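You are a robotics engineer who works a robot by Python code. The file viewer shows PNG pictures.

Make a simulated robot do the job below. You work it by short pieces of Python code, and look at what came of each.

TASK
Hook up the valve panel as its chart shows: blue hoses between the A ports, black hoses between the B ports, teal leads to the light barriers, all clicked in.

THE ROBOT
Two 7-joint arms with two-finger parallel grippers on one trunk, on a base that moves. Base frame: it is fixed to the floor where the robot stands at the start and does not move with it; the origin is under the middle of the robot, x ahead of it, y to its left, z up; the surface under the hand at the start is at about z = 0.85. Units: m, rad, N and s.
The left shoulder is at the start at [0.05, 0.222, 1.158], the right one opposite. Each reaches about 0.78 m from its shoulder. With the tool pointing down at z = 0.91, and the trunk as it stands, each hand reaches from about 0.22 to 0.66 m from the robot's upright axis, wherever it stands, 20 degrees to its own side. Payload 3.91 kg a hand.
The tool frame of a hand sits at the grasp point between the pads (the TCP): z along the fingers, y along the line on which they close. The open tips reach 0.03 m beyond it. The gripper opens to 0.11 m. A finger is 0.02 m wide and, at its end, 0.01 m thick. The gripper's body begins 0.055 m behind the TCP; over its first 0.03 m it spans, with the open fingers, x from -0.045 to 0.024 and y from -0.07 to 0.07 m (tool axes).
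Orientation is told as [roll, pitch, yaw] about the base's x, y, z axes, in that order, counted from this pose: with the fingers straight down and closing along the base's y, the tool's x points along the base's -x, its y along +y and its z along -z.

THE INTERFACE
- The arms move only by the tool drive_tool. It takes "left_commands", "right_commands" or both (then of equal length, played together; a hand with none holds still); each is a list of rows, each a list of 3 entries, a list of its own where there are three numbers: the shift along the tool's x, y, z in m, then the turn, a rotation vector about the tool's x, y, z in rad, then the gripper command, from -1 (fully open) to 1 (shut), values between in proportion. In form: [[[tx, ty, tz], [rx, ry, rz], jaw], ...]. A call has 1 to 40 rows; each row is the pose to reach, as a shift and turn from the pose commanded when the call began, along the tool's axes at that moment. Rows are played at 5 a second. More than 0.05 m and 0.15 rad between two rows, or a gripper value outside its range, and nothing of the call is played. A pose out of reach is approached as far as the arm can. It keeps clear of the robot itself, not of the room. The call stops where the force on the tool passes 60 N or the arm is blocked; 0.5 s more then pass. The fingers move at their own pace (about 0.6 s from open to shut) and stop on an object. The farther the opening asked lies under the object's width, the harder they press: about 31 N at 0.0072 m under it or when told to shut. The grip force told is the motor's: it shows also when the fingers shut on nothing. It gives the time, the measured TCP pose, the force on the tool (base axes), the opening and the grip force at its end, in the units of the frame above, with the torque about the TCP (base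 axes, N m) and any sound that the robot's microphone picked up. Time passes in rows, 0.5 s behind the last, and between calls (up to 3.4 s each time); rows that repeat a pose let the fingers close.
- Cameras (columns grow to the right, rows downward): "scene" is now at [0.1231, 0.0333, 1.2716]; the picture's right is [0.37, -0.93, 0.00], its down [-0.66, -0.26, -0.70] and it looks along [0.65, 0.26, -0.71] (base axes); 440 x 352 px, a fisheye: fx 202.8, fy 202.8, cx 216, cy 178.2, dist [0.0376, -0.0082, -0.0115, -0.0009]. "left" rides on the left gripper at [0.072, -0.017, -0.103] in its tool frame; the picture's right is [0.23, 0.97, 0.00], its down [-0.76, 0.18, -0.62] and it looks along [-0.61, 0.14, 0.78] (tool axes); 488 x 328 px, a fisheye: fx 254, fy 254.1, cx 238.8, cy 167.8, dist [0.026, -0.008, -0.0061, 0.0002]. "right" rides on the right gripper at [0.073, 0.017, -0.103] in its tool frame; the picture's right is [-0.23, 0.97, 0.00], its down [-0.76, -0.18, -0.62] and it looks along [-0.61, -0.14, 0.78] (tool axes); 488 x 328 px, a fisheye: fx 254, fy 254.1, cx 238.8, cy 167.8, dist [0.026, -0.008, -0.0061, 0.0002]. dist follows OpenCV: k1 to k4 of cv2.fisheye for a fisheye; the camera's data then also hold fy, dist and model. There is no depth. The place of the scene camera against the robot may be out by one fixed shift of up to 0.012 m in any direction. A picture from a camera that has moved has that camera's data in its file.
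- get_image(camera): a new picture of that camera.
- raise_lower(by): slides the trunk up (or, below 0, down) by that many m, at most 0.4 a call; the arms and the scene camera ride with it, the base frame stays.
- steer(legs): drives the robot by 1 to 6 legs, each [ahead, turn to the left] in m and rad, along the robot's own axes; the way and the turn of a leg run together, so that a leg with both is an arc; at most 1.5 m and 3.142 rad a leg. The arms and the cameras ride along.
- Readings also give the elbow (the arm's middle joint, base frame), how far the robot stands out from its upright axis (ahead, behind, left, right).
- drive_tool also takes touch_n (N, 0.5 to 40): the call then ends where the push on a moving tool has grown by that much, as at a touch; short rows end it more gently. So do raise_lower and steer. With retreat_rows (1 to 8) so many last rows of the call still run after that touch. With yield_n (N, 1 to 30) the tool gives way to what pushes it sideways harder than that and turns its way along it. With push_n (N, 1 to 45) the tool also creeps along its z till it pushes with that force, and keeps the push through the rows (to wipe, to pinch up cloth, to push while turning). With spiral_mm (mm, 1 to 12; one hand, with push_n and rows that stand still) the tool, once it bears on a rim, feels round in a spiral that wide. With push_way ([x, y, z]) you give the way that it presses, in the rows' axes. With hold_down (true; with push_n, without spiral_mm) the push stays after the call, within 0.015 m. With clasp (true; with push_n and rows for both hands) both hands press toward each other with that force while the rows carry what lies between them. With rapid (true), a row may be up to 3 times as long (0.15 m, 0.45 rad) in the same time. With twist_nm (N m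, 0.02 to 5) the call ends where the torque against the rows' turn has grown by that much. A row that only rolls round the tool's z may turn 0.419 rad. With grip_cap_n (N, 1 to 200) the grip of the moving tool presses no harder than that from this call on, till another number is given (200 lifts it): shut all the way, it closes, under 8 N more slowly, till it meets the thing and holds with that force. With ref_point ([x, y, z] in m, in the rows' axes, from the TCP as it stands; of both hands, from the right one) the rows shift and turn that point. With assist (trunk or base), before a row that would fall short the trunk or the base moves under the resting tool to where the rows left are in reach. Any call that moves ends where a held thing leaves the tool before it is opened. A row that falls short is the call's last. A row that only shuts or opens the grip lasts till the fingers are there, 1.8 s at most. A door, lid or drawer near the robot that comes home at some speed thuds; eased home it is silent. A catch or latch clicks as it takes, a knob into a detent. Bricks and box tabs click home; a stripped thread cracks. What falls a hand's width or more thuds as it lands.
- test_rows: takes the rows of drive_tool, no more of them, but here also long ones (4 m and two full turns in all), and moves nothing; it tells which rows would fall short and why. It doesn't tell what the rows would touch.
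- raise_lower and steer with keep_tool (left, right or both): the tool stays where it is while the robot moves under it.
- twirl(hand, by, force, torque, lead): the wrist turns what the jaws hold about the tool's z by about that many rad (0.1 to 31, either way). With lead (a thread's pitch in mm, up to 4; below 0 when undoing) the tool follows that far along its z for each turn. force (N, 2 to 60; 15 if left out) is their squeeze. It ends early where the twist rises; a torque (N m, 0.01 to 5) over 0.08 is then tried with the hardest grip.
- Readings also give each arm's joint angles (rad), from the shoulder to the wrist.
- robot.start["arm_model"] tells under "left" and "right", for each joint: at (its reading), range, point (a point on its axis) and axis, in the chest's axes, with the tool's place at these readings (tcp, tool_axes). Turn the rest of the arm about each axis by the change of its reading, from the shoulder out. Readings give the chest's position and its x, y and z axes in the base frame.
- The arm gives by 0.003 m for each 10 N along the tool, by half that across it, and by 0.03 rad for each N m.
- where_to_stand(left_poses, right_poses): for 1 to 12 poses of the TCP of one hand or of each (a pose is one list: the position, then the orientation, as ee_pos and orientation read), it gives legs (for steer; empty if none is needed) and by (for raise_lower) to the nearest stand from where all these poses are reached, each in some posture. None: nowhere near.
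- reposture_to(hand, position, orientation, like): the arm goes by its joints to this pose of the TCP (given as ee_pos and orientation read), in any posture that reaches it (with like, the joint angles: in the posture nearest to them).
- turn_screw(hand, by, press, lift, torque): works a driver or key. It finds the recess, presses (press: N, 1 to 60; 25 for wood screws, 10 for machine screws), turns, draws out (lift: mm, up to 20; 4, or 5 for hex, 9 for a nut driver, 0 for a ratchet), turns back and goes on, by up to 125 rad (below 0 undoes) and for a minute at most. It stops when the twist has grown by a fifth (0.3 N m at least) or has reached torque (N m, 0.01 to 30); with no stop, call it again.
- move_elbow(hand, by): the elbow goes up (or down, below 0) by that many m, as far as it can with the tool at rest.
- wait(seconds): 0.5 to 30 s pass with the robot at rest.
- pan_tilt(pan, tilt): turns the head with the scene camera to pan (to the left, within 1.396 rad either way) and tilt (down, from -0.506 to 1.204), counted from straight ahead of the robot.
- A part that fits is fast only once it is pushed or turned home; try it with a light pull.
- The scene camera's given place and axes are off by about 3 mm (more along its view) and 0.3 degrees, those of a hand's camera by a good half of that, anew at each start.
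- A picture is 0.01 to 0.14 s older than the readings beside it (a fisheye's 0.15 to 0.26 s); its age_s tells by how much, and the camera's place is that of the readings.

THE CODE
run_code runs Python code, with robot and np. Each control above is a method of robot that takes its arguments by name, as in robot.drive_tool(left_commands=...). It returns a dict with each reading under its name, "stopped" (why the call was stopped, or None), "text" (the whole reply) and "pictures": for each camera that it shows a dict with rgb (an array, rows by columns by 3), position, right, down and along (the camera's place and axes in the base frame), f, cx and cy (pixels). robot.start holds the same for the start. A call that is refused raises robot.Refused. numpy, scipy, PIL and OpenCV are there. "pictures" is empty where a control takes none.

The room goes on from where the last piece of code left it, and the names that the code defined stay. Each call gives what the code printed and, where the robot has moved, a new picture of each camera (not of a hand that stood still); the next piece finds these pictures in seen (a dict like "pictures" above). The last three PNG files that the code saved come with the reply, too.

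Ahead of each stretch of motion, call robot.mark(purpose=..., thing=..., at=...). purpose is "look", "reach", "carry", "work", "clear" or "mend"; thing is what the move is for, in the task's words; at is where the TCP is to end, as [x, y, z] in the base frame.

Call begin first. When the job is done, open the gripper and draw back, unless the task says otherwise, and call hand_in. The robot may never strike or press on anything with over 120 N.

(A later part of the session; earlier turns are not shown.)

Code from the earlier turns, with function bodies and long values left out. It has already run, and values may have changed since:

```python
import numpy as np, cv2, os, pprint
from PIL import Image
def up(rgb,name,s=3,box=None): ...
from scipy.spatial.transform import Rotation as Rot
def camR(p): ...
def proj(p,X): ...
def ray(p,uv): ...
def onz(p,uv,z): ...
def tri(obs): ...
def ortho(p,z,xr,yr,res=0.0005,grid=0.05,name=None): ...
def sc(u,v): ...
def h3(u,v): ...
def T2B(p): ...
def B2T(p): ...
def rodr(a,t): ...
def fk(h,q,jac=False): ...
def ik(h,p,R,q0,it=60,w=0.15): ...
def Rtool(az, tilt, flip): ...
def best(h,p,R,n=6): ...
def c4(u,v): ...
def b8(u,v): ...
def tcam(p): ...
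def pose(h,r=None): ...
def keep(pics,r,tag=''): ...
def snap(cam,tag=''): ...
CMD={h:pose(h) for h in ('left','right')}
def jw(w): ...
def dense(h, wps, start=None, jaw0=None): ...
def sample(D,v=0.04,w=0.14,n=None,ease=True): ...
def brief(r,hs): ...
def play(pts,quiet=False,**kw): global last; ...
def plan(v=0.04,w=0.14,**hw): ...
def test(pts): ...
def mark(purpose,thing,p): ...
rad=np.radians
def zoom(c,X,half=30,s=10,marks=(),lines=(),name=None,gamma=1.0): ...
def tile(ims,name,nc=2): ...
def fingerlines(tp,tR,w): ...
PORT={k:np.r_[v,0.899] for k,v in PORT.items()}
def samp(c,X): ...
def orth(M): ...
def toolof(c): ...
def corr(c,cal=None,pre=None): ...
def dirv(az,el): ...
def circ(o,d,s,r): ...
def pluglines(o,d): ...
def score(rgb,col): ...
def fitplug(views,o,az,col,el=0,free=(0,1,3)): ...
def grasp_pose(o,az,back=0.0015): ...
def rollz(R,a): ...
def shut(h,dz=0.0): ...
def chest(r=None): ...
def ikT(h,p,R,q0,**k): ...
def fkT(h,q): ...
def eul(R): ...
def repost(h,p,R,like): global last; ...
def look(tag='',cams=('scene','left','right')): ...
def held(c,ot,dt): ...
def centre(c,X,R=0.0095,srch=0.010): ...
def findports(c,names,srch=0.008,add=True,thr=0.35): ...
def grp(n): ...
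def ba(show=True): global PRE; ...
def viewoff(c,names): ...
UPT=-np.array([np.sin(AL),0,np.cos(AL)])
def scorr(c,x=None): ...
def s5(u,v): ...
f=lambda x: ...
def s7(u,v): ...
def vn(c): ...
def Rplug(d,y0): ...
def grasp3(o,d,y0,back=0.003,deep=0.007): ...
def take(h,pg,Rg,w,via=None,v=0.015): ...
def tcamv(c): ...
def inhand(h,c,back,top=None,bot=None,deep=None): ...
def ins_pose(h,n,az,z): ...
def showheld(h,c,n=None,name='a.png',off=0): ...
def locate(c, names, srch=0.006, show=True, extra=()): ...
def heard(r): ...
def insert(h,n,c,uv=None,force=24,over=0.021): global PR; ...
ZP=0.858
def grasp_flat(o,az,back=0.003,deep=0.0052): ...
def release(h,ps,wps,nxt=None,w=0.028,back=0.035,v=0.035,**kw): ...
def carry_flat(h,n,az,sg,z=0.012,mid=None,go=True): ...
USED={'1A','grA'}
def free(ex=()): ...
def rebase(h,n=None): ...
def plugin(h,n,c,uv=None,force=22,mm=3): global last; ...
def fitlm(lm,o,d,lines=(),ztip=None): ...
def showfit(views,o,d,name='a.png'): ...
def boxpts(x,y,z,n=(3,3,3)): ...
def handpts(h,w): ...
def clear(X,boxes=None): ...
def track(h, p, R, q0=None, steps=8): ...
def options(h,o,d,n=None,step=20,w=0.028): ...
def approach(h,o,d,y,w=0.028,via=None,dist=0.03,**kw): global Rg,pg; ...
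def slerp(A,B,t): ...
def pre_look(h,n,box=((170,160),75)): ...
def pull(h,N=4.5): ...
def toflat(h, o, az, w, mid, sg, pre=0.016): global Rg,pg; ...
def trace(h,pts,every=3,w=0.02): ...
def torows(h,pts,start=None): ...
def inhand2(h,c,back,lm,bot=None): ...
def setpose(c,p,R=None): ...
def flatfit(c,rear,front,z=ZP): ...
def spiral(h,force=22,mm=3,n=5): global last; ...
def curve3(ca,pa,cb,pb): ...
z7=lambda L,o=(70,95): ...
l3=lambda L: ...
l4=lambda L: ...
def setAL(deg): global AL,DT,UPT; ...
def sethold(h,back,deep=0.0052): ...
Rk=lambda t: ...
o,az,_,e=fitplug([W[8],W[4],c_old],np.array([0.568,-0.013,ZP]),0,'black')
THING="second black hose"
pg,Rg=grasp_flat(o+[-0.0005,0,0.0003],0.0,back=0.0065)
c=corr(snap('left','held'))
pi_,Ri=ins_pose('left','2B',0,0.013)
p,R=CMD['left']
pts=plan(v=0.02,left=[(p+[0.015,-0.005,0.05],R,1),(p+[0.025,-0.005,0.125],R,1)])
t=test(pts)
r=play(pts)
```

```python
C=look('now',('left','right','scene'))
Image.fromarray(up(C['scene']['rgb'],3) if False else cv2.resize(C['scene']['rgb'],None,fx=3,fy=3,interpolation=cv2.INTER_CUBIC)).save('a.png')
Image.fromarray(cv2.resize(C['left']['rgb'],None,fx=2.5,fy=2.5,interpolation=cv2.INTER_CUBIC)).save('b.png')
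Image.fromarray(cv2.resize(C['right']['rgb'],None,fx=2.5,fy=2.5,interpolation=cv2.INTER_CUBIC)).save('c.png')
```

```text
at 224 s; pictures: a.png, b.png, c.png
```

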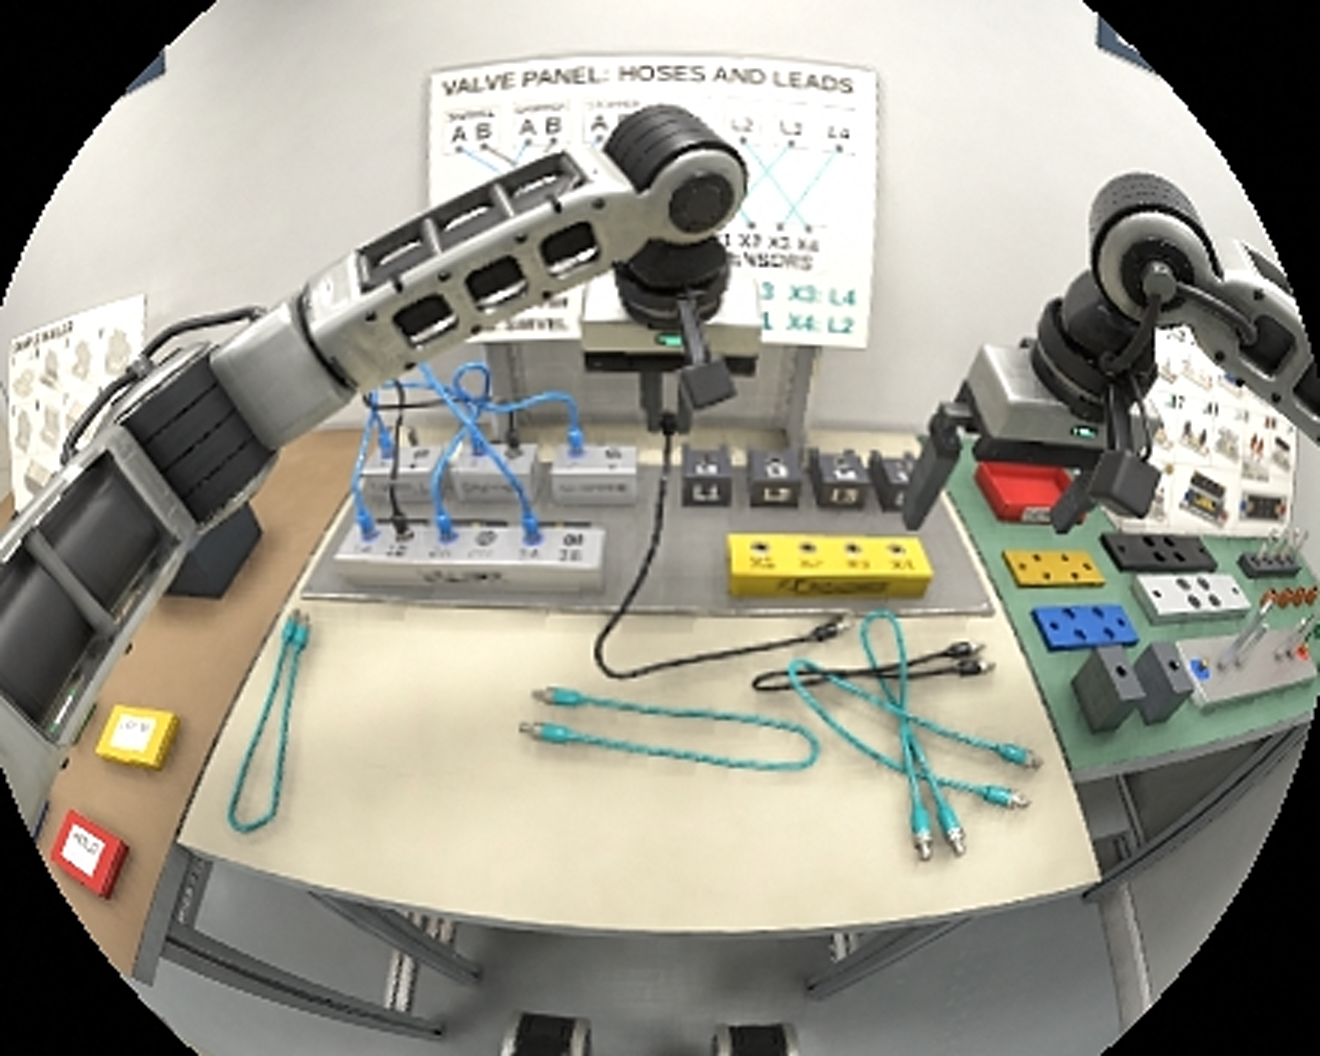

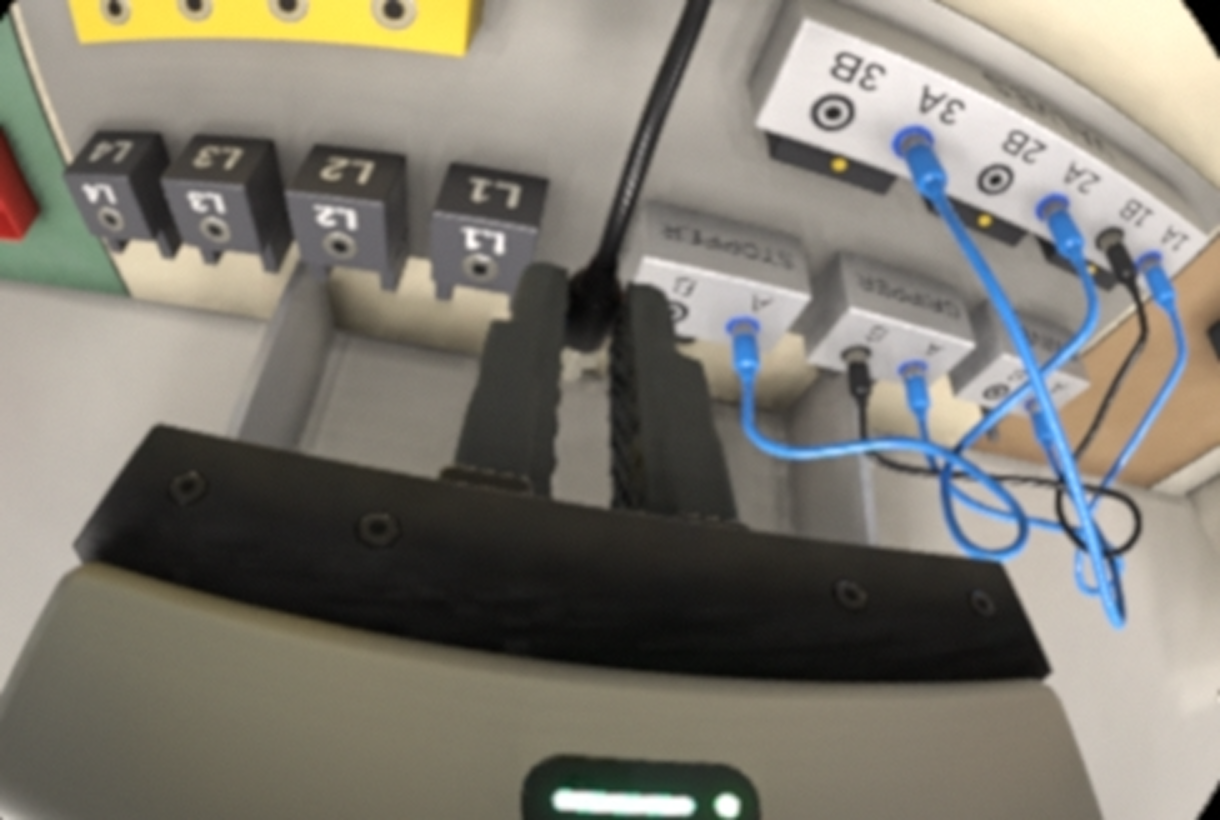

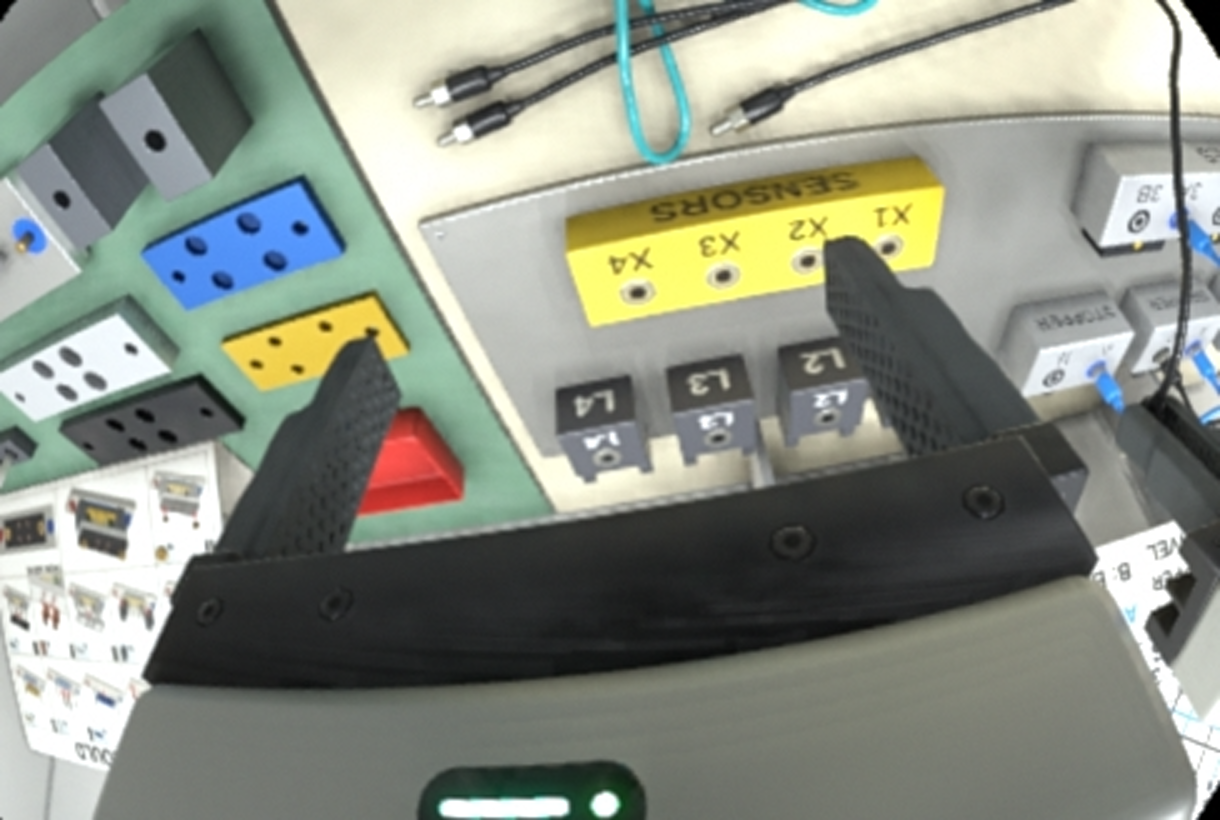

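```python
h='left'
pi_,Ri=ins_pose(h,'2B',0,0.013); pg,Rg=CMD[h]; print(pi_)
rv=Rot.from_matrix(Rg.T@Ri).as_rotvec(); a=np.linalg.norm(rv)
if rv[2]<0: rv=rv/a*(a-2*np.pi)
Rk=lambda t:Rg@Rot.from_rotvec(rv*t).as_matrix()
wp=[(np.array([0.60,0.05,1.025]),Rk(0.25),1),(np.array([0.575,0.115,0.995]),Rk(0.6),1),(np.array([0.60,0.148,0.965]),Rk(0.95),1),(pi_,Ri,1)]
pts=plan(v=0.03,left=wp); t=test(pts); trace(h,pts[h],3)
print([round(clear(handpts(h,0.0125)@R.T+p),3) for p,R,j in pts[h][::2]])
```

```text
[0.6411 0.1508 0.944 ]
25 rows: every row is in reach
1 [ 0.653 -0.01   1.043] [ 1.49  0.19 -1.24  1.45  1.07 -1.76  1.08] 0.000 elbow [0.47 0.24 1.13]
4 [0.617 0.027 1.032] [ 1.55  0.29 -1.38  1.68  1.1  -1.85  0.87] 0.000 elbow [0.47 0.27 1.15]
7 [0.596 0.058 1.022] [ 1.62  0.36 -1.53  1.84  1.08 -1.88  0.63] 0.000 elbow [0.47 0.29 1.17]
10 [0.583 0.085 1.011] [ 1.7   0.4  -1.71  2.    1.   -1.87  0.39] 0.000 elbow [0.46 0.3  1.18]
13 [0.576 0.108 1.   ] [ 1.78  0.44 -1.91  2.14  0.87 -1.82  0.15] 0.000 elbow [0.45 0.31 1.2 ]
16 [0.576 0.124 0.99 ] [ 1.85  0.45 -2.11  2.24  0.69 -1.75 -0.1 ] 0.000 elbow [0.45 0.32 1.22]
19 [0.583 0.137 0.982] [ 1.93  0.48 -2.31  2.3   0.47 -1.63 -0.36] 0.000 elbow [0.44 0.32 1.23]
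22 [0.598 0.147 0.967] [ 1.99  0.51 -2.51  2.29  0.22 -1.45 -0.62] 0.000 elbow [0.43 0.34 1.24]
25 [0.641 0.151 0.944] [ 1.92  0.55 -2.53  2.12  0.08 -1.25 -0.82] 0.000 elbow [0.43 0.35 1.22]
[np.float64(0.121), np.float64(0.102), np.float64(0.093), np.float64(0.089), np.float64(0.083), np.float64(0.08), np.float64(0.078), np.float64(0.073), np.float64(0.068), np.float64(0.062), np.float64(0.052), np.float64(0.028), np.float64(0.015)]
at 224 s; pictures: scene
```

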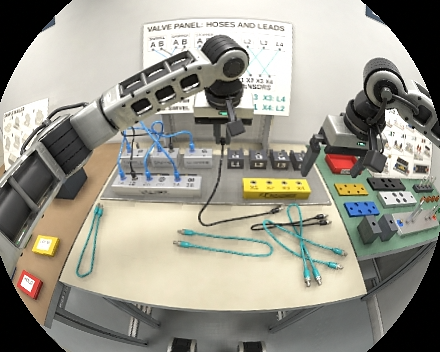

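```python
pts=plan(v=0.022,left=wp)
mark("carry",THING+" to 2B",pi_); r=play(pts)
c=pre_look(h,'2B')
```

```text
left p [0.6433 0.1513 0.94  ] dp [ 2.3  0.5 -4. ] dR [ 0.001  0.005 -0.005] F [-0.5  0.1 -1.3] w 0.0123 g 30.8 q [ 1.72  0.71 -2.28  2.11  0.03 -1.25 -1.06]
t 229.7 chest [ 0.1267 -0.0173  1.1538] stopped None ["left joints allow a turn about the tool's z of: [2.094, -5.934]"]
located by ['3B', 'swB', 'stB', 'X1', 'X2', 'L1'] shift [ 0.  -1.9 -0.1 -2.4 -0.2  0.4] res [-0.2  0.1  0.   0.   0.3  0.3  0.  -0.3  0.  -0.1  0.1 -0.1]
at 230 s; pictures: scene, left, a.png
```

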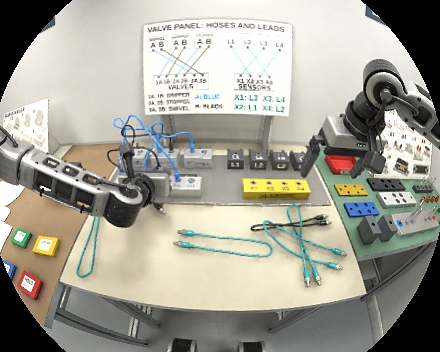

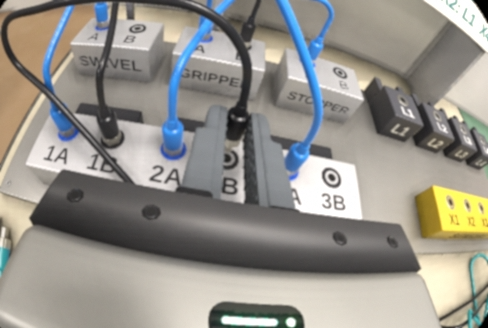

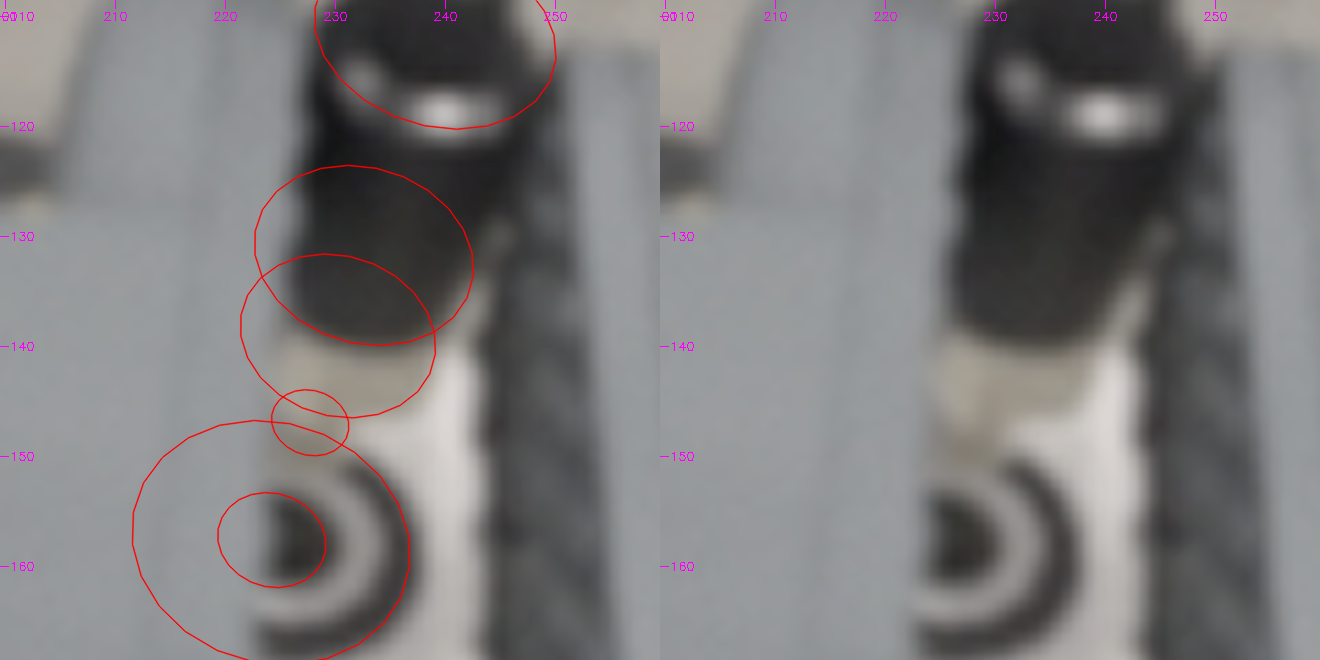

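```python
sethold(h,0.0068,0.0047)
r,c2=plugin(h,'2B',c,uv=(225.2,157.9)); print(heard(r))
if 'snap' in r['text']:
    Fz,ps=pull(h)
print(r['text'][-600:])
```

```text
correction [ -3.1  -0.6 -10. ] turn [ 0.002 -0.005  0.   ]
left p [0.6399 0.1504 0.9197] dp [ -0.5   0.5 -13.6] dR [-0.001 -0.039  0.005] F [-1.2  0.5  2.3] w 0.0123 g 30.7 q [ 1.58  0.72 -2.23  2.07 -0.1  -1.3  -1.05]
t 235.1 chest [ 0.1263 -0.0167  1.1555] stopped stopped in row 5 (left hand): it sank and bears again, or is held from two sides; the commanded pose is now the measured one ["left joints allow a turn about the tool's z of: [2.269, -5.934]", 'the left tool went since the first touch: [-0.0004, -0.0003, -0.007]', 'heard: snap', 'stopped in row 5 (left hand): it sank and bears again, or is held from two sides; the commanded pose is now the measured one']
tip rel. port [ 1.1 -1.4 -9.9]
['heard: snap']
pull [-1.1 -2.2 -5.5] []
ight_elbow: [0.4551, -0.3795, 1.1924]
left joints allow a turn about the tool's z of: [2.269, -5.934]
the left tool went since the first touch: [-0.0004, -0.0003, -0.007]
trunk travel left (down, up): [-0.397, 0.085]
robot x, y, heading: [0.1265, 0.0138, 0.237]
stands out: [0.543, 0.293, 0.477, 0.521]
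chest position: [0.1265, 0.0151, 1.1555]
chest axes: [[0.972, 0.2351, 0.0006], [-0.2351, 0.972, 0.0001], [-0.0005, -0.0002, 1.0]]
head pan, tilt: [0.049, 0.721]
heard: snap
stopped in row 5 (left hand): it sank and bears again, or is held from two sides; the commanded pose is now the measured one
at 236 s; pictures: scene, left
```

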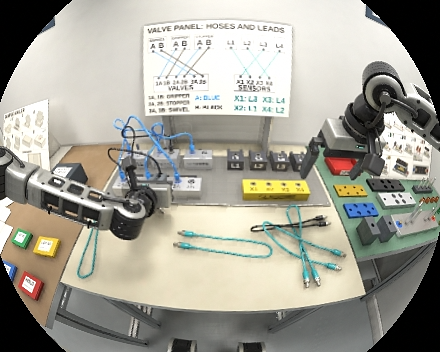

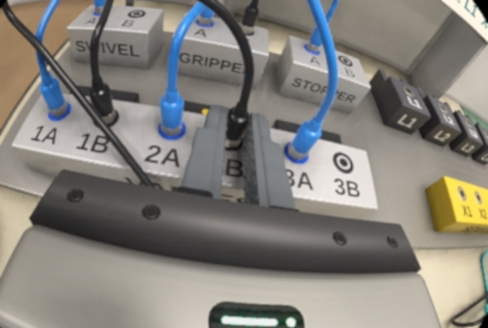

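```python
USED.add('2B')
print(onz(seen_sc if False else C['scene'],np.array([162.,211]),ZP))
R=CMD[h][1]
r=release(h,ps,[(np.array([0.545,0.15,1.0]),Rtool(0,rad(50),1),jw(0.028))],(THING+", second plug",np.array([0.58,0.12,0.87])),w=0.024)
C=look('free2',('left','scene'))
Image.fromarray(cv2.resize(C['left']['rgb'],None,fx=2.5,fy=2.5,interpolation=cv2.INTER_CUBIC)).save('b.png')
zoom(C['scene'],(160,185),60,8,name='a.png');
```

```text
[0.5912 0.1427 0.858 ]
released, F [-0.6  0.2 -0.7] []
left p [0.5433 0.1515 0.9982] dp [-1.7  1.5 -1.8] dR [-0.002 -0.001  0.001] F [-0.5 -0.3  0. ] w 0.0282 g 0.0 q [ 1.85  0.91 -2.03  2.48  0.6  -1.38 -1.36]
t 239.1 chest [ 0.1254 -0.0164  1.1555] stopped None ["left joints allow a turn about the tool's z of: [1.92, -5.934]"]
at 239 s; pictures: scene, left, b.png, a.png
```

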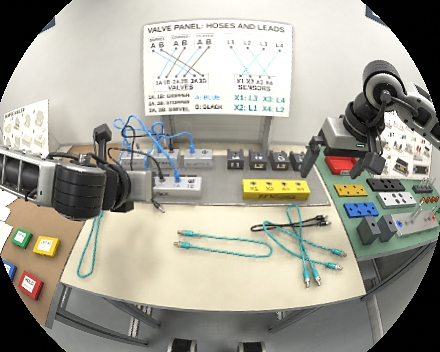

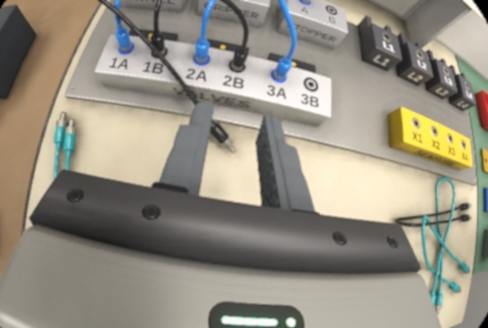

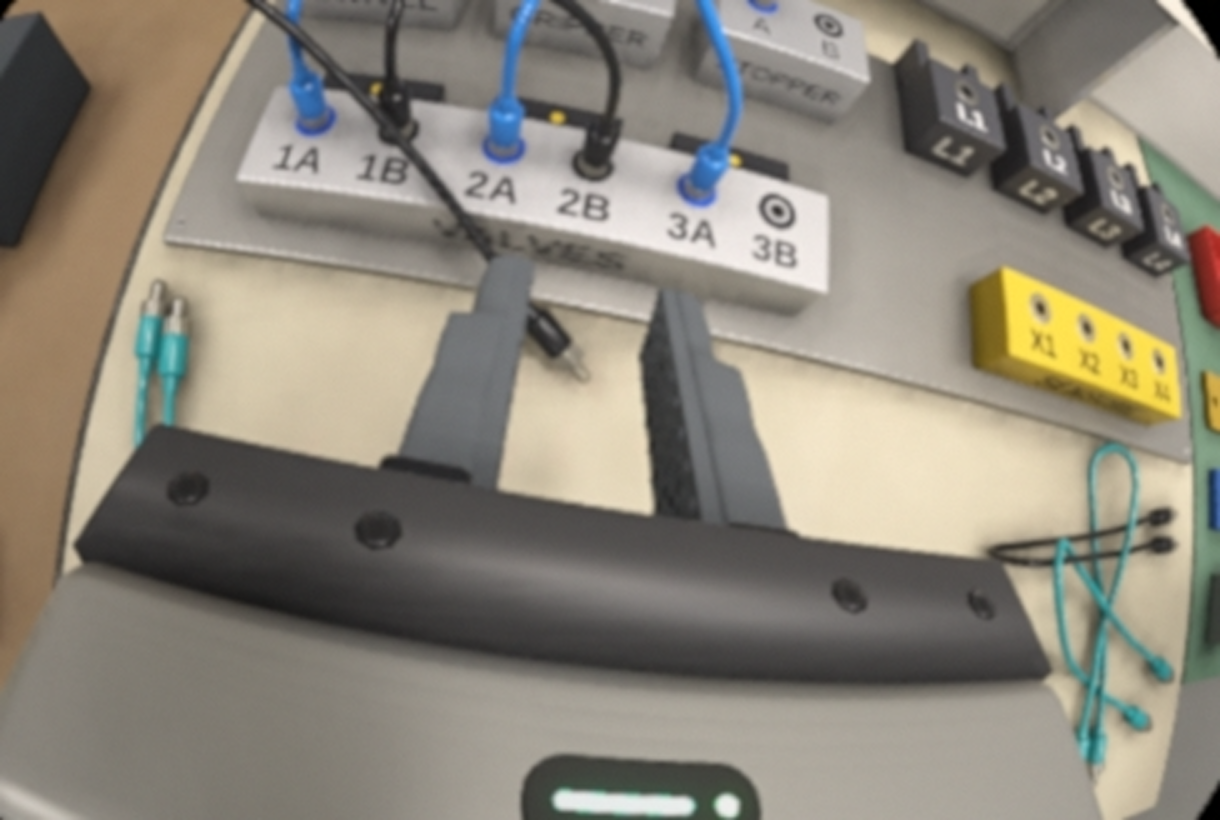

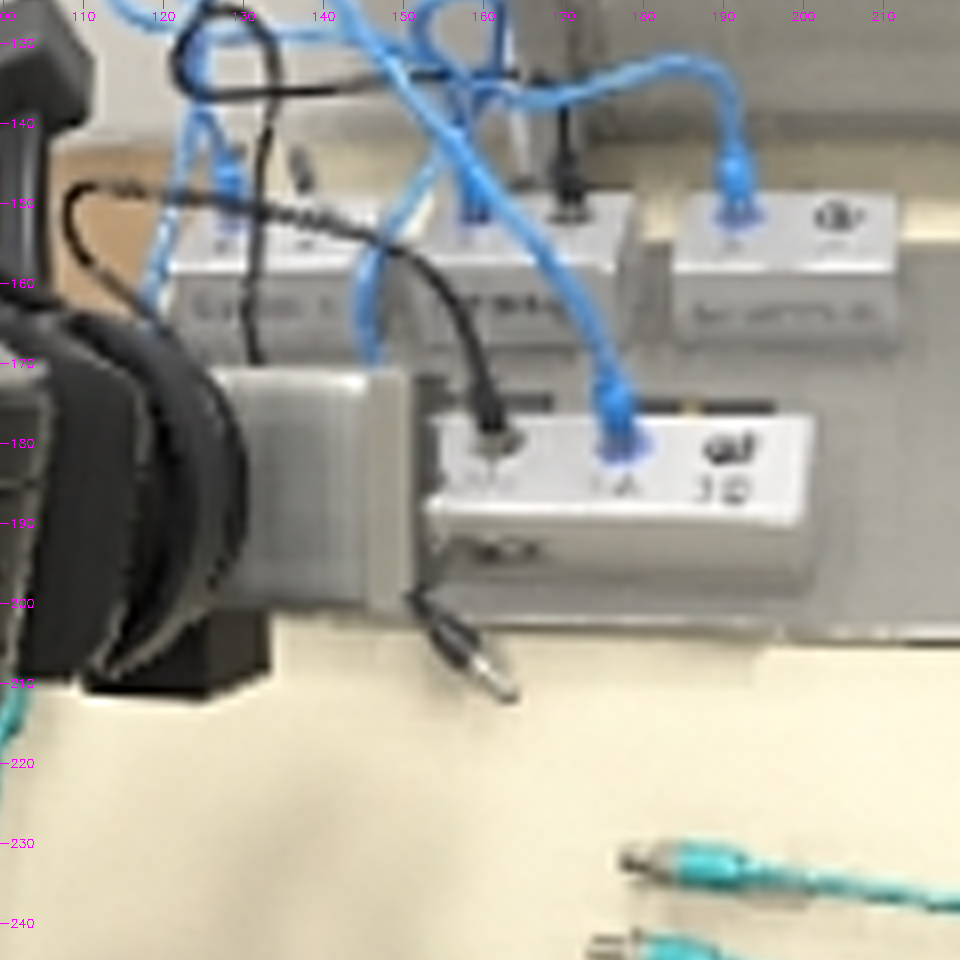

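```python
c=locate(C['left'],free()); cs=C['scene']
tile([zoom(c,(220,137),22,14),zoom(cs,(158,205),14,22)],'a.png')
```

```text
located by ['3B', 'stB', 'X1', 'X2', 'X3', 'X4', 'L1'] shift [-0.2 -0.  -0.2 -1.3 -0.   0.3] res [-0.3  0.1  0.3  0.2  0.1 -0.1 -0.  -0.1  0.  -0.   0.   0.  -0.  -0.1]
at 239 s; pictures: a.png
```

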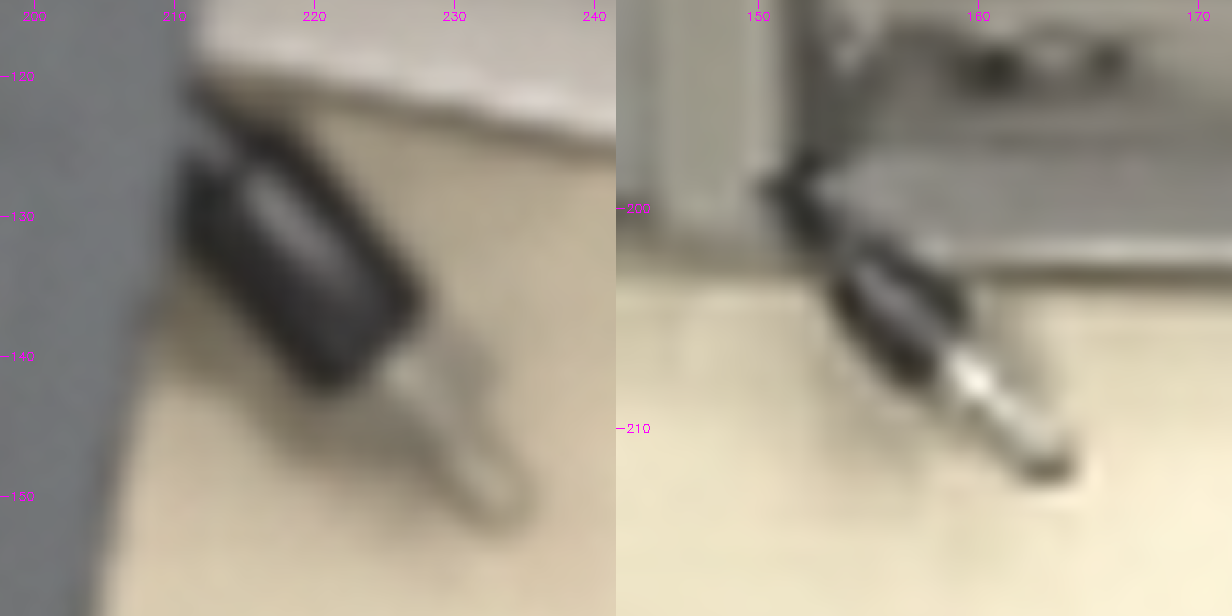

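```python
cs=scorr(C['scene'])
lm=[(c,-0.0095,(214.5,127.5),0.8),(c,0.0095,(224.3,139.3),0.6),(c,0.027,(233.3,150.8),0.7),(cs,-0.0095,(154.3,202.3),0.8),(cs,0.0095,(158.6,206.7),0.7),(cs,0.027,(163.7,211.7),0.7)]
o,d=fitlm(lm,np.array([0.595,0.15,0.865]),np.array([-0.5,-0.7,-0.4])/0.95,ztip=0.8535)
tile([zoom(c,o,22,14,lines=pluglines(o,d)),zoom(cs,o,14,22,lines=pluglines(o,d))],'a.png')
setAL(45); op=options(h,o,d,step=15)
```

```text
o [0.5976 0.1529 0.8704] d [-0.387 -0.694 -0.607] tip [0.5871 0.1341 0.854 ] res [-0.2 -0.4  0.2  0.6 -0.3 -0.6 -0.1 -0.3  0.7  0.7 -0.   0.3  0.4] sd [0.0009 0.0005 0.0017 0.0317 0.0655]
-60 z [ 0.05 -0.19 -0.98] y [ 0.8  -0.58  0.16] clear 0.003 turn 1.30 ik 0.000 margin 0.79 [ 1.5  0.8 -1.7  1.7  1.6 -1.2 -1.3]
-45 z [ 0.19 -0.31 -0.93] y [ 0.65 -0.67  0.35] clear 0.007 turn 1.14 ik 0.000 margin 0.66 [ 1.5  0.9 -1.8  1.8  1.5 -1.  -1.5]
-30 z [ 0.29 -0.44 -0.85] y [ 0.46 -0.72  0.52] clear 0.003 turn 1.03 ik 0.000 margin 0.59 [ 1.5  1.  -1.8  1.9  1.5 -0.7 -1.7]
-15 z [ 0.36 -0.57 -0.74] y [ 0.24 -0.71  0.66] clear -0.001 turn 0.97 ik 0.000 margin 0.59 [ 1.5  1.1 -1.9  1.9  1.6 -0.5 -2.1]
at 239 s; pictures: a.png
```

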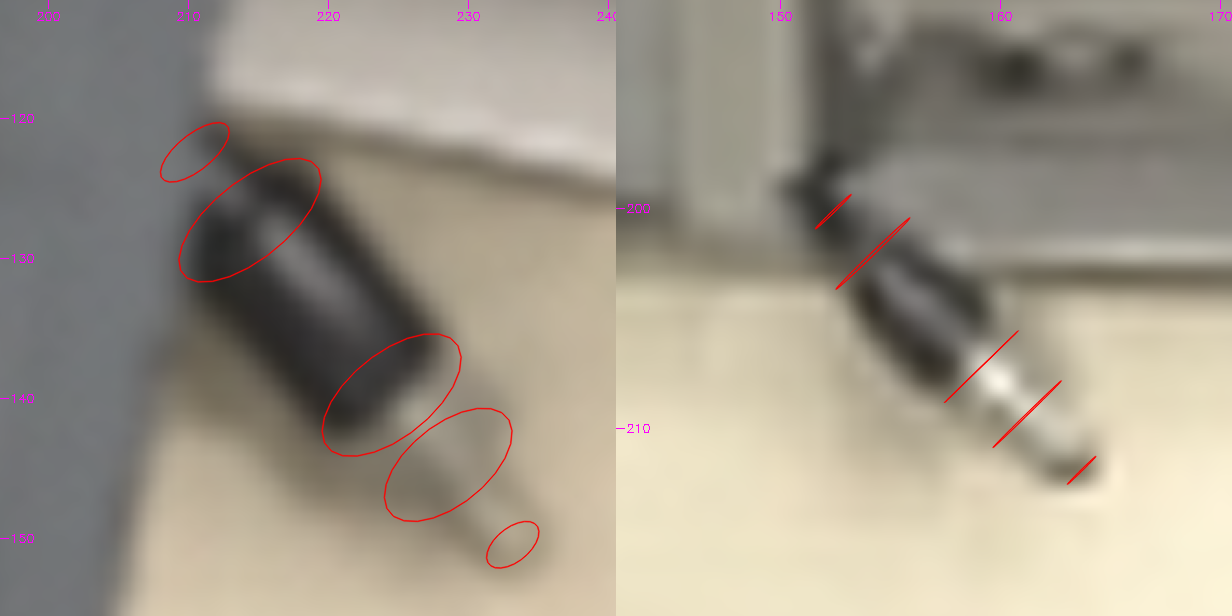

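```python
y=op[-45][1][:,1]
c1=approach(h,o,d,y)
```

```text
10 rows: every row is in reach
left p [0.5803 0.1673 0.9294] dp [ 1.4  1.1 -0.8] dR [-0.    -0.004 -0.001] F [ 0.  -0.3  0.9] w 0.0282 g 0.0 q [ 1.7   0.99 -1.88  1.92  1.61 -0.99 -1.47]
t 241.5 chest [ 0.1272 -0.017   1.1529] stopped None ["left joints allow a turn about the tool's z of: [1.396, -4.363]"]
no ports seen
at 242 s; pictures: scene, left, a.png
```

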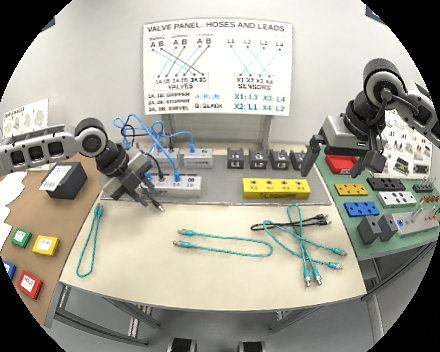

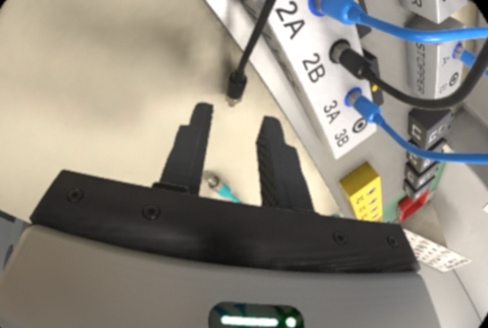

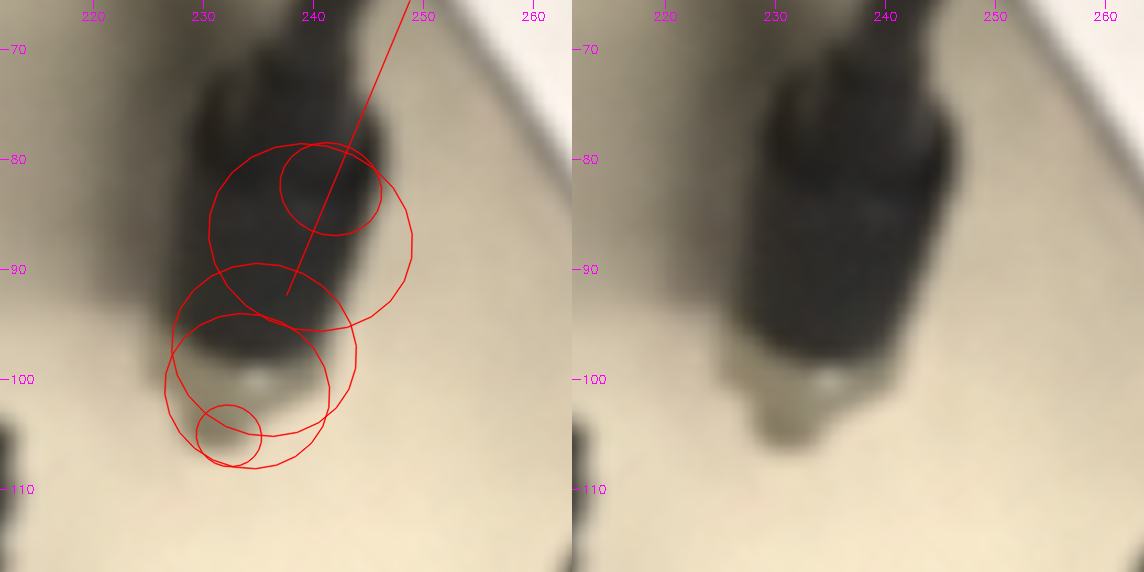

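```python
C=look('pre2',(h,'scene')); cs=scorr(C['scene'])
c1=locate(C[h],['3B'],extra=[]) 
tile([zoom(c1,(238,80),32,9),zoom(cs,(157,203),16,18,lines=pluglines(o,d))],'a.png')
```

```text
no ports seen
at 242 s; pictures: a.png
```

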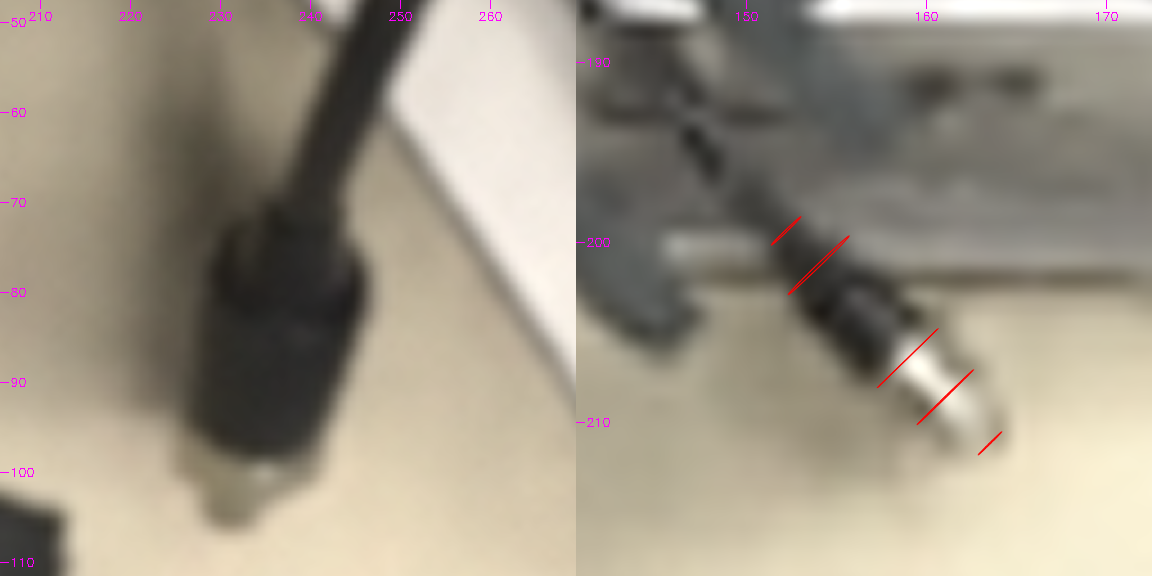

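```python
lm2=[(c,-0.0095,(214.5,127.5),1.2),(c,0.0095,(224.3,139.3),1.0),(c,0.027,(233.3,150.8),1.0),(cs,-0.0095,(154.0,202.0),1),(cs,0.0095,(158.3,206.3),1),(cs,0.027,(163.2,211.2),1),
     (c1,-0.0095,(237.7,79),0.6),(c1,0.0095,(234,90.8),0.6),(c1,0.027,(231.2,103.6),0.7)]
o,d=fitlm(lm2,o,d,lines=[(c1,(243.5,60),1.5)],ztip=0.8535)
tile([zoom(c1,o,26,11,lines=pluglines(o,d)+[np.array([o,o-0.04*d])]),zoom(cs,o,13,22,lines=pluglines(o,d))],'a.png')
op=options(h,o,d,step=10)
```

```text
o [0.5994 0.1543 0.8647] d [-0.446 -0.742 -0.5  ] tip [0.5874 0.1343 0.8512] res [-1.7 -0.5 -1.1  0.3 -0.7  0.   0.1  0.2  0.7  0.9  0.5  0.5  0.5 -0.8  0.4  2.5  0.3 -0.8 -0.3 -1.5] sd [0.0003 0.0005 0.0008 0.0168 0.0198]
-60 z [ 0.   -0.31 -0.95] y [ 0.78 -0.6   0.2 ] clear 0.000 turn 0.25 ik 0.000 margin 0.81 [ 1.5  0.9 -1.8  1.7  1.8 -1.1 -1.5]
-50 z [ 0.09 -0.39 -0.92] y [ 0.69 -0.64  0.34] clear 0.001 turn 0.14 ik 0.000 margin 0.77 [ 1.5  0.9 -1.7  1.7  1.7 -1.  -1.6]
at 242 s; pictures: a.png
```

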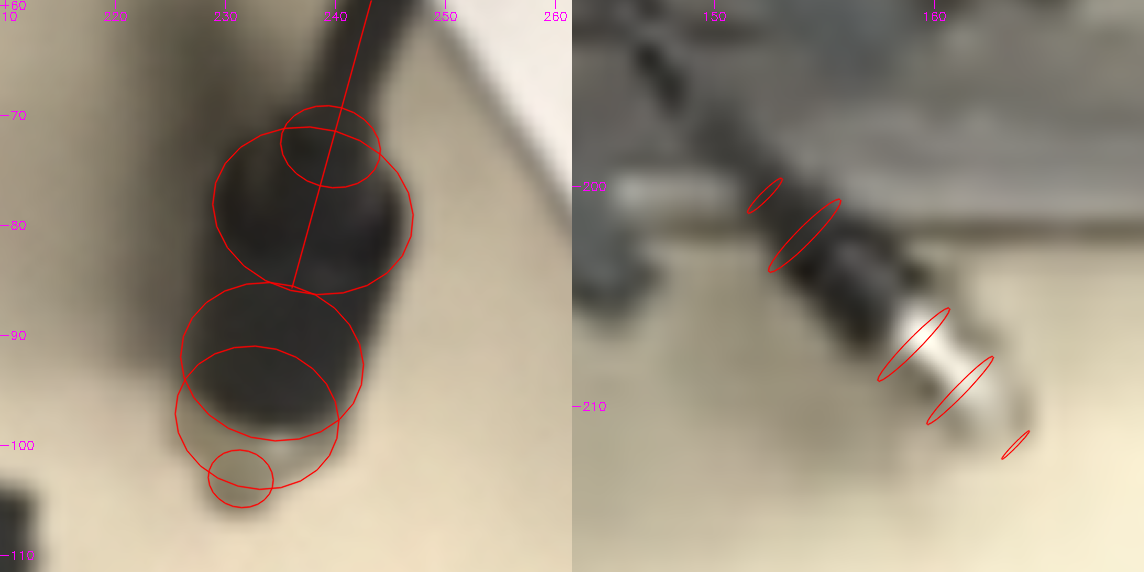

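```python
ims=[]
for n in ['3B','3A','2B','2A','stA','stB']:
    ims.append(zoom(c1,PORT[n],16,10,lines=[circ(PORT[n],np.array([0,0,1.]),0,r_) for r_ in (0.0035,0.009)]))
Image.fromarray(np.vstack([np.hstack(ims[:3]),np.hstack(ims[3:])])).save('a.png')
```

```text
at 242 s; pictures: a.png
```

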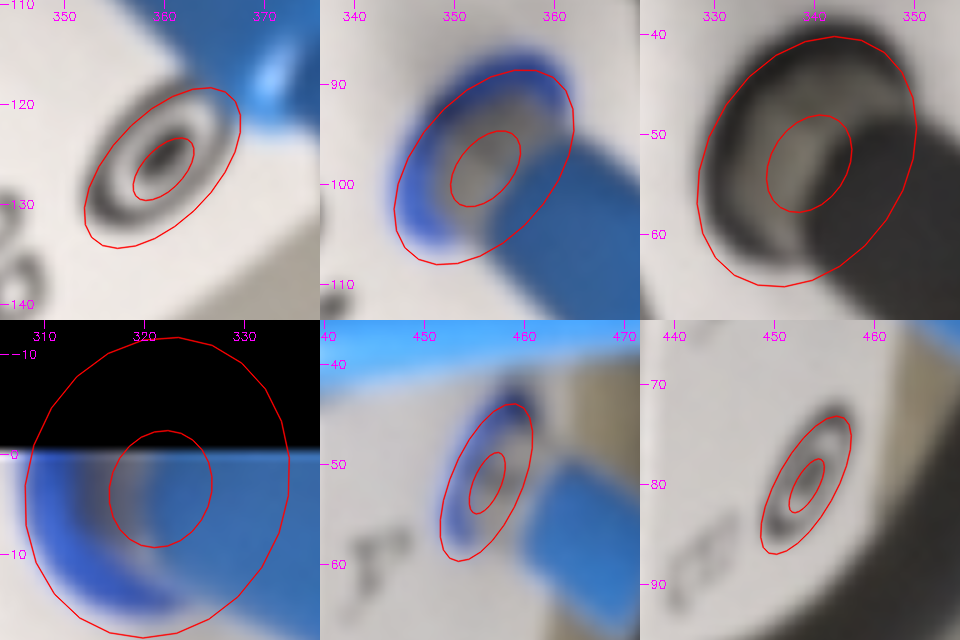

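```python
c1=locate(C[h],[],extra=[('3B',np.array([359.6,124.9])),('3A',np.array([352.8,96.3])),('2B',np.array([339.3,50.7])),('stB',np.array([453.3,78.6])),('stA',np.array([456.4,50.2]))])
lm2=[(c,-0.0095,(214.5,127.5),1.2),(c,0.0095,(224.3,139.3),1.0),(c,0.027,(233.3,150.8),1.0),(cs,-0.0095,(154.0,202.0),1),(cs,0.0095,(158.3,206.3),1),(cs,0.027,(163.2,211.2),1),
     (c1,-0.0095,(237.7,79),0.6),(c1,0.0095,(234,90.8),0.6),(c1,0.027,(231.2,103.6),0.7)]
o,d=fitlm(lm2,o,d,lines=[(c1,(243.5,60),1.5)],ztip=0.854)
op=options(h,o,d,step=10,w=0.022)
```

```text
located by ['3B', '3A', '2B', 'stB', 'stA'] shift [-0.5 -1.3  0.5 -1.   0.4 -0.6] res [ 0.2 -0.1  0.1  0.2 -0.2 -0.1 -0.   0.  -0.1  0. ]
o [0.5989 0.1539 0.8665] d [-0.442 -0.739 -0.508] tip [0.587  0.1339 0.8528] res [-1.4 -0.5 -0.6  0.4 -0.2  0.1  0.  -0.1  0.7  0.6  0.4  0.3  0.4 -0.8  0.3  2.3  0.1 -1.1 -0.2 -0.8] sd [0.0003 0.0005 0.0008 0.0159 0.0196]
-70 z [-0.1  -0.23 -0.97] y [ 0.84 -0.54  0.05] clear -0.000 turn 0.41 ik 0.000 margin 0.76 [ 1.5  0.8 -1.8  1.6  1.8 -1.2 -1.4]
-60 z [ 0.   -0.31 -0.95] y [ 0.78 -0.6   0.2 ] clear 0.003 turn 0.25 ik 0.000 margin 0.80 [ 1.5  0.9 -1.8  1.7  1.7 -1.1 -1.5]
-50 z [ 0.09 -0.38 -0.92] y [ 0.69 -0.64  0.34] clear 0.004 turn 0.13 ik 0.000 margin 0.76 [ 1.5  0.9 -1.7  1.8  1.7 -1.  -1.6]
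-40 z [ 0.17 -0.46 -0.87] y [ 0.58 -0.67  0.47] clear 0.001 turn 0.18 ik 0.000 margin 0.70 [ 1.4  1.  -1.7  1.8  1.7 -0.9 -1.8]
-30 z [ 0.24 -0.55 -0.8 ] y [ 0.45 -0.67  0.59] clear -0.001 turn 0.33 ik 0.000 margin 0.67 [ 1.4  1.1 -1.7  1.8  1.7 -0.7 -2. ]
at 242 s; pictures: none, as the robot has not moved
```

```python
CMD[h]=(c1['tp'],CMD[h][1])
pg,Rg=grasp3(o,d,op[-50][1][:,1],deep=0.0058)
r=take(h,pg,Rg,0.023,via=pg-0.014*Rg[:,2]+0.003*(Rg@UPT))
sethold(h,0.003,0.0058)
C=look('held',(h,)); showheld(h,C[h])
```

```text
left p [0.5906 0.1622 0.8891] dp [-2.9  0.1 -3.9] dR [-0.001  0.003 -0.003] F [1.  0.  0.3] w 0.0127 g 30.9 q [ 1.57  0.92 -1.86  1.75  1.75 -0.94 -1.62]
t 243.7 chest [ 0.1272 -0.0171  1.1529] stopped None ["left joints allow a turn about the tool's z of: [1.396, -4.887]"]
at 244 s; pictures: scene, left, a.png
```

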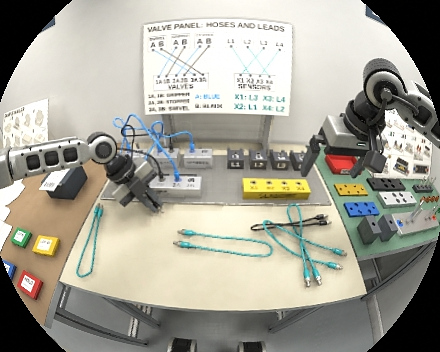

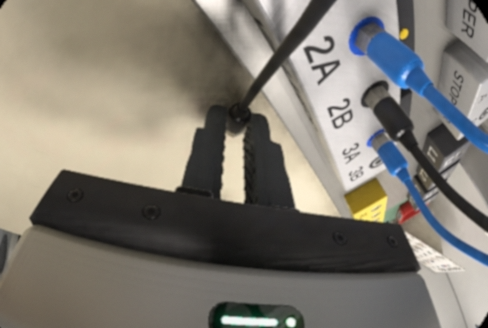

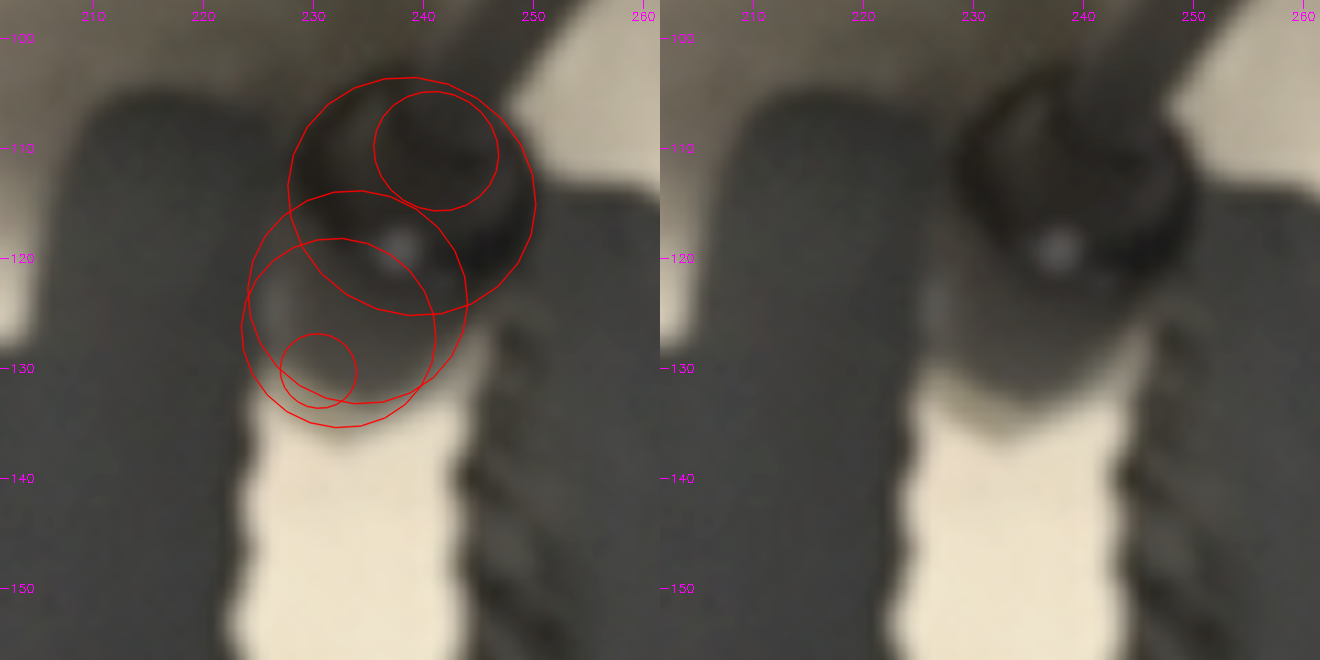

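```python
inhand(h,C[h],0.003,103.2,133.6)
pg,Rg=CMD[h]
for az in (0,8):
    pi_,Ri=ins_pose(h,'stB',rad(az),0.013)
    wp=[(pg+[-0.005,0,0.04],slerp(Rg,Ri,0.12),1),(np.array([0.585,0.09,0.985]),slerp(Rg,Ri,0.55),1),(np.array([0.63,0.02,1.0]),slerp(Rg,Ri,0.9),1),(np.array([0.73,0.02,0.985]),Ri,1),(pi_,Ri,1)]
    pts=plan(v=0.028,left=wp); t=test(pts); trace(h,pts[h],3); print(pi_)
print([round(clear(handpts(h,0.0125)@R.T+p),3) for p,R,j in pts[h][::2]])
```

```text
deep 0.0057 tilt -0.025 extent [103.2401 133.5575]
16 rows: every row is in reach
1 [0.591 0.162 0.909] [ 1.62  0.94 -1.85  1.8   1.71 -0.97 -1.59] 0.000 elbow [0.37 0.43 1.16]
4 [0.586 0.131 0.969] [ 1.78  0.86 -1.85  2.01  1.42 -1.1  -1.43] 0.000 elbow [0.39 0.42 1.19]
7 [0.593 0.059 0.993] [ 1.85  0.57 -1.87  2.04  1.14 -1.24 -1.28] 0.000 elbow [0.43 0.35 1.22]
10 [0.653 0.02  0.998] [ 1.84  0.36 -1.93  1.83  0.96 -1.23 -1.41] 0.000 elbow [0.46 0.29 1.22]
13 [0.734 0.02  0.984] [ 1.76  0.28 -1.96  1.5   0.92 -1.06 -1.61] 0.000 elbow [0.47 0.26 1.2 ]
16 [0.776 0.039 0.959] [ 1.67  0.26 -1.96  1.29  0.92 -0.94 -1.73] 0.000 elbow [0.47 0.26 1.18]
[0.7765 0.0387 0.9587]
16 rows: every row is in reach
1 [0.591 0.162 0.909] [ 1.62  0.94 -1.85  1.8   1.71 -0.97 -1.58] 0.000 elbow [0.37 0.43 1.16]
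4 [0.586 0.13  0.969] [ 1.8   0.84 -1.86  2.    1.41 -1.13 -1.36] 0.000 elbow [0.39 0.41 1.19]
7 [0.594 0.057 0.993] [ 1.86  0.52 -1.88  2.01  1.16 -1.29 -1.19] 0.000 elbow [0.44 0.33 1.22]
10 [0.654 0.02  0.998] [ 1.85  0.3  -1.95  1.78  1.   -1.3  -1.3 ] 0.000 elbow [0.46 0.27 1.23]
13 [0.733 0.02  0.984] [ 1.77  0.21 -1.98  1.45  0.95 -1.16 -1.5 ] 0.000 elbow [0.47 0.25 1.2 ]
16 [0.777 0.036 0.959] [ 1.68  0.18 -1.98  1.23  0.94 -1.04 -1.62] 0.000 elbow [0.48 0.24 1.18]
[0.7767 0.0355 0.9587]
[np.float64(0.016), np.float64(0.041), np.float64(0.057), np.float64(0.066), np.float64(0.074), np.float64(0.071), np.float64(0.056), np.float64(0.021)]
at 244 s; pictures: scene
```

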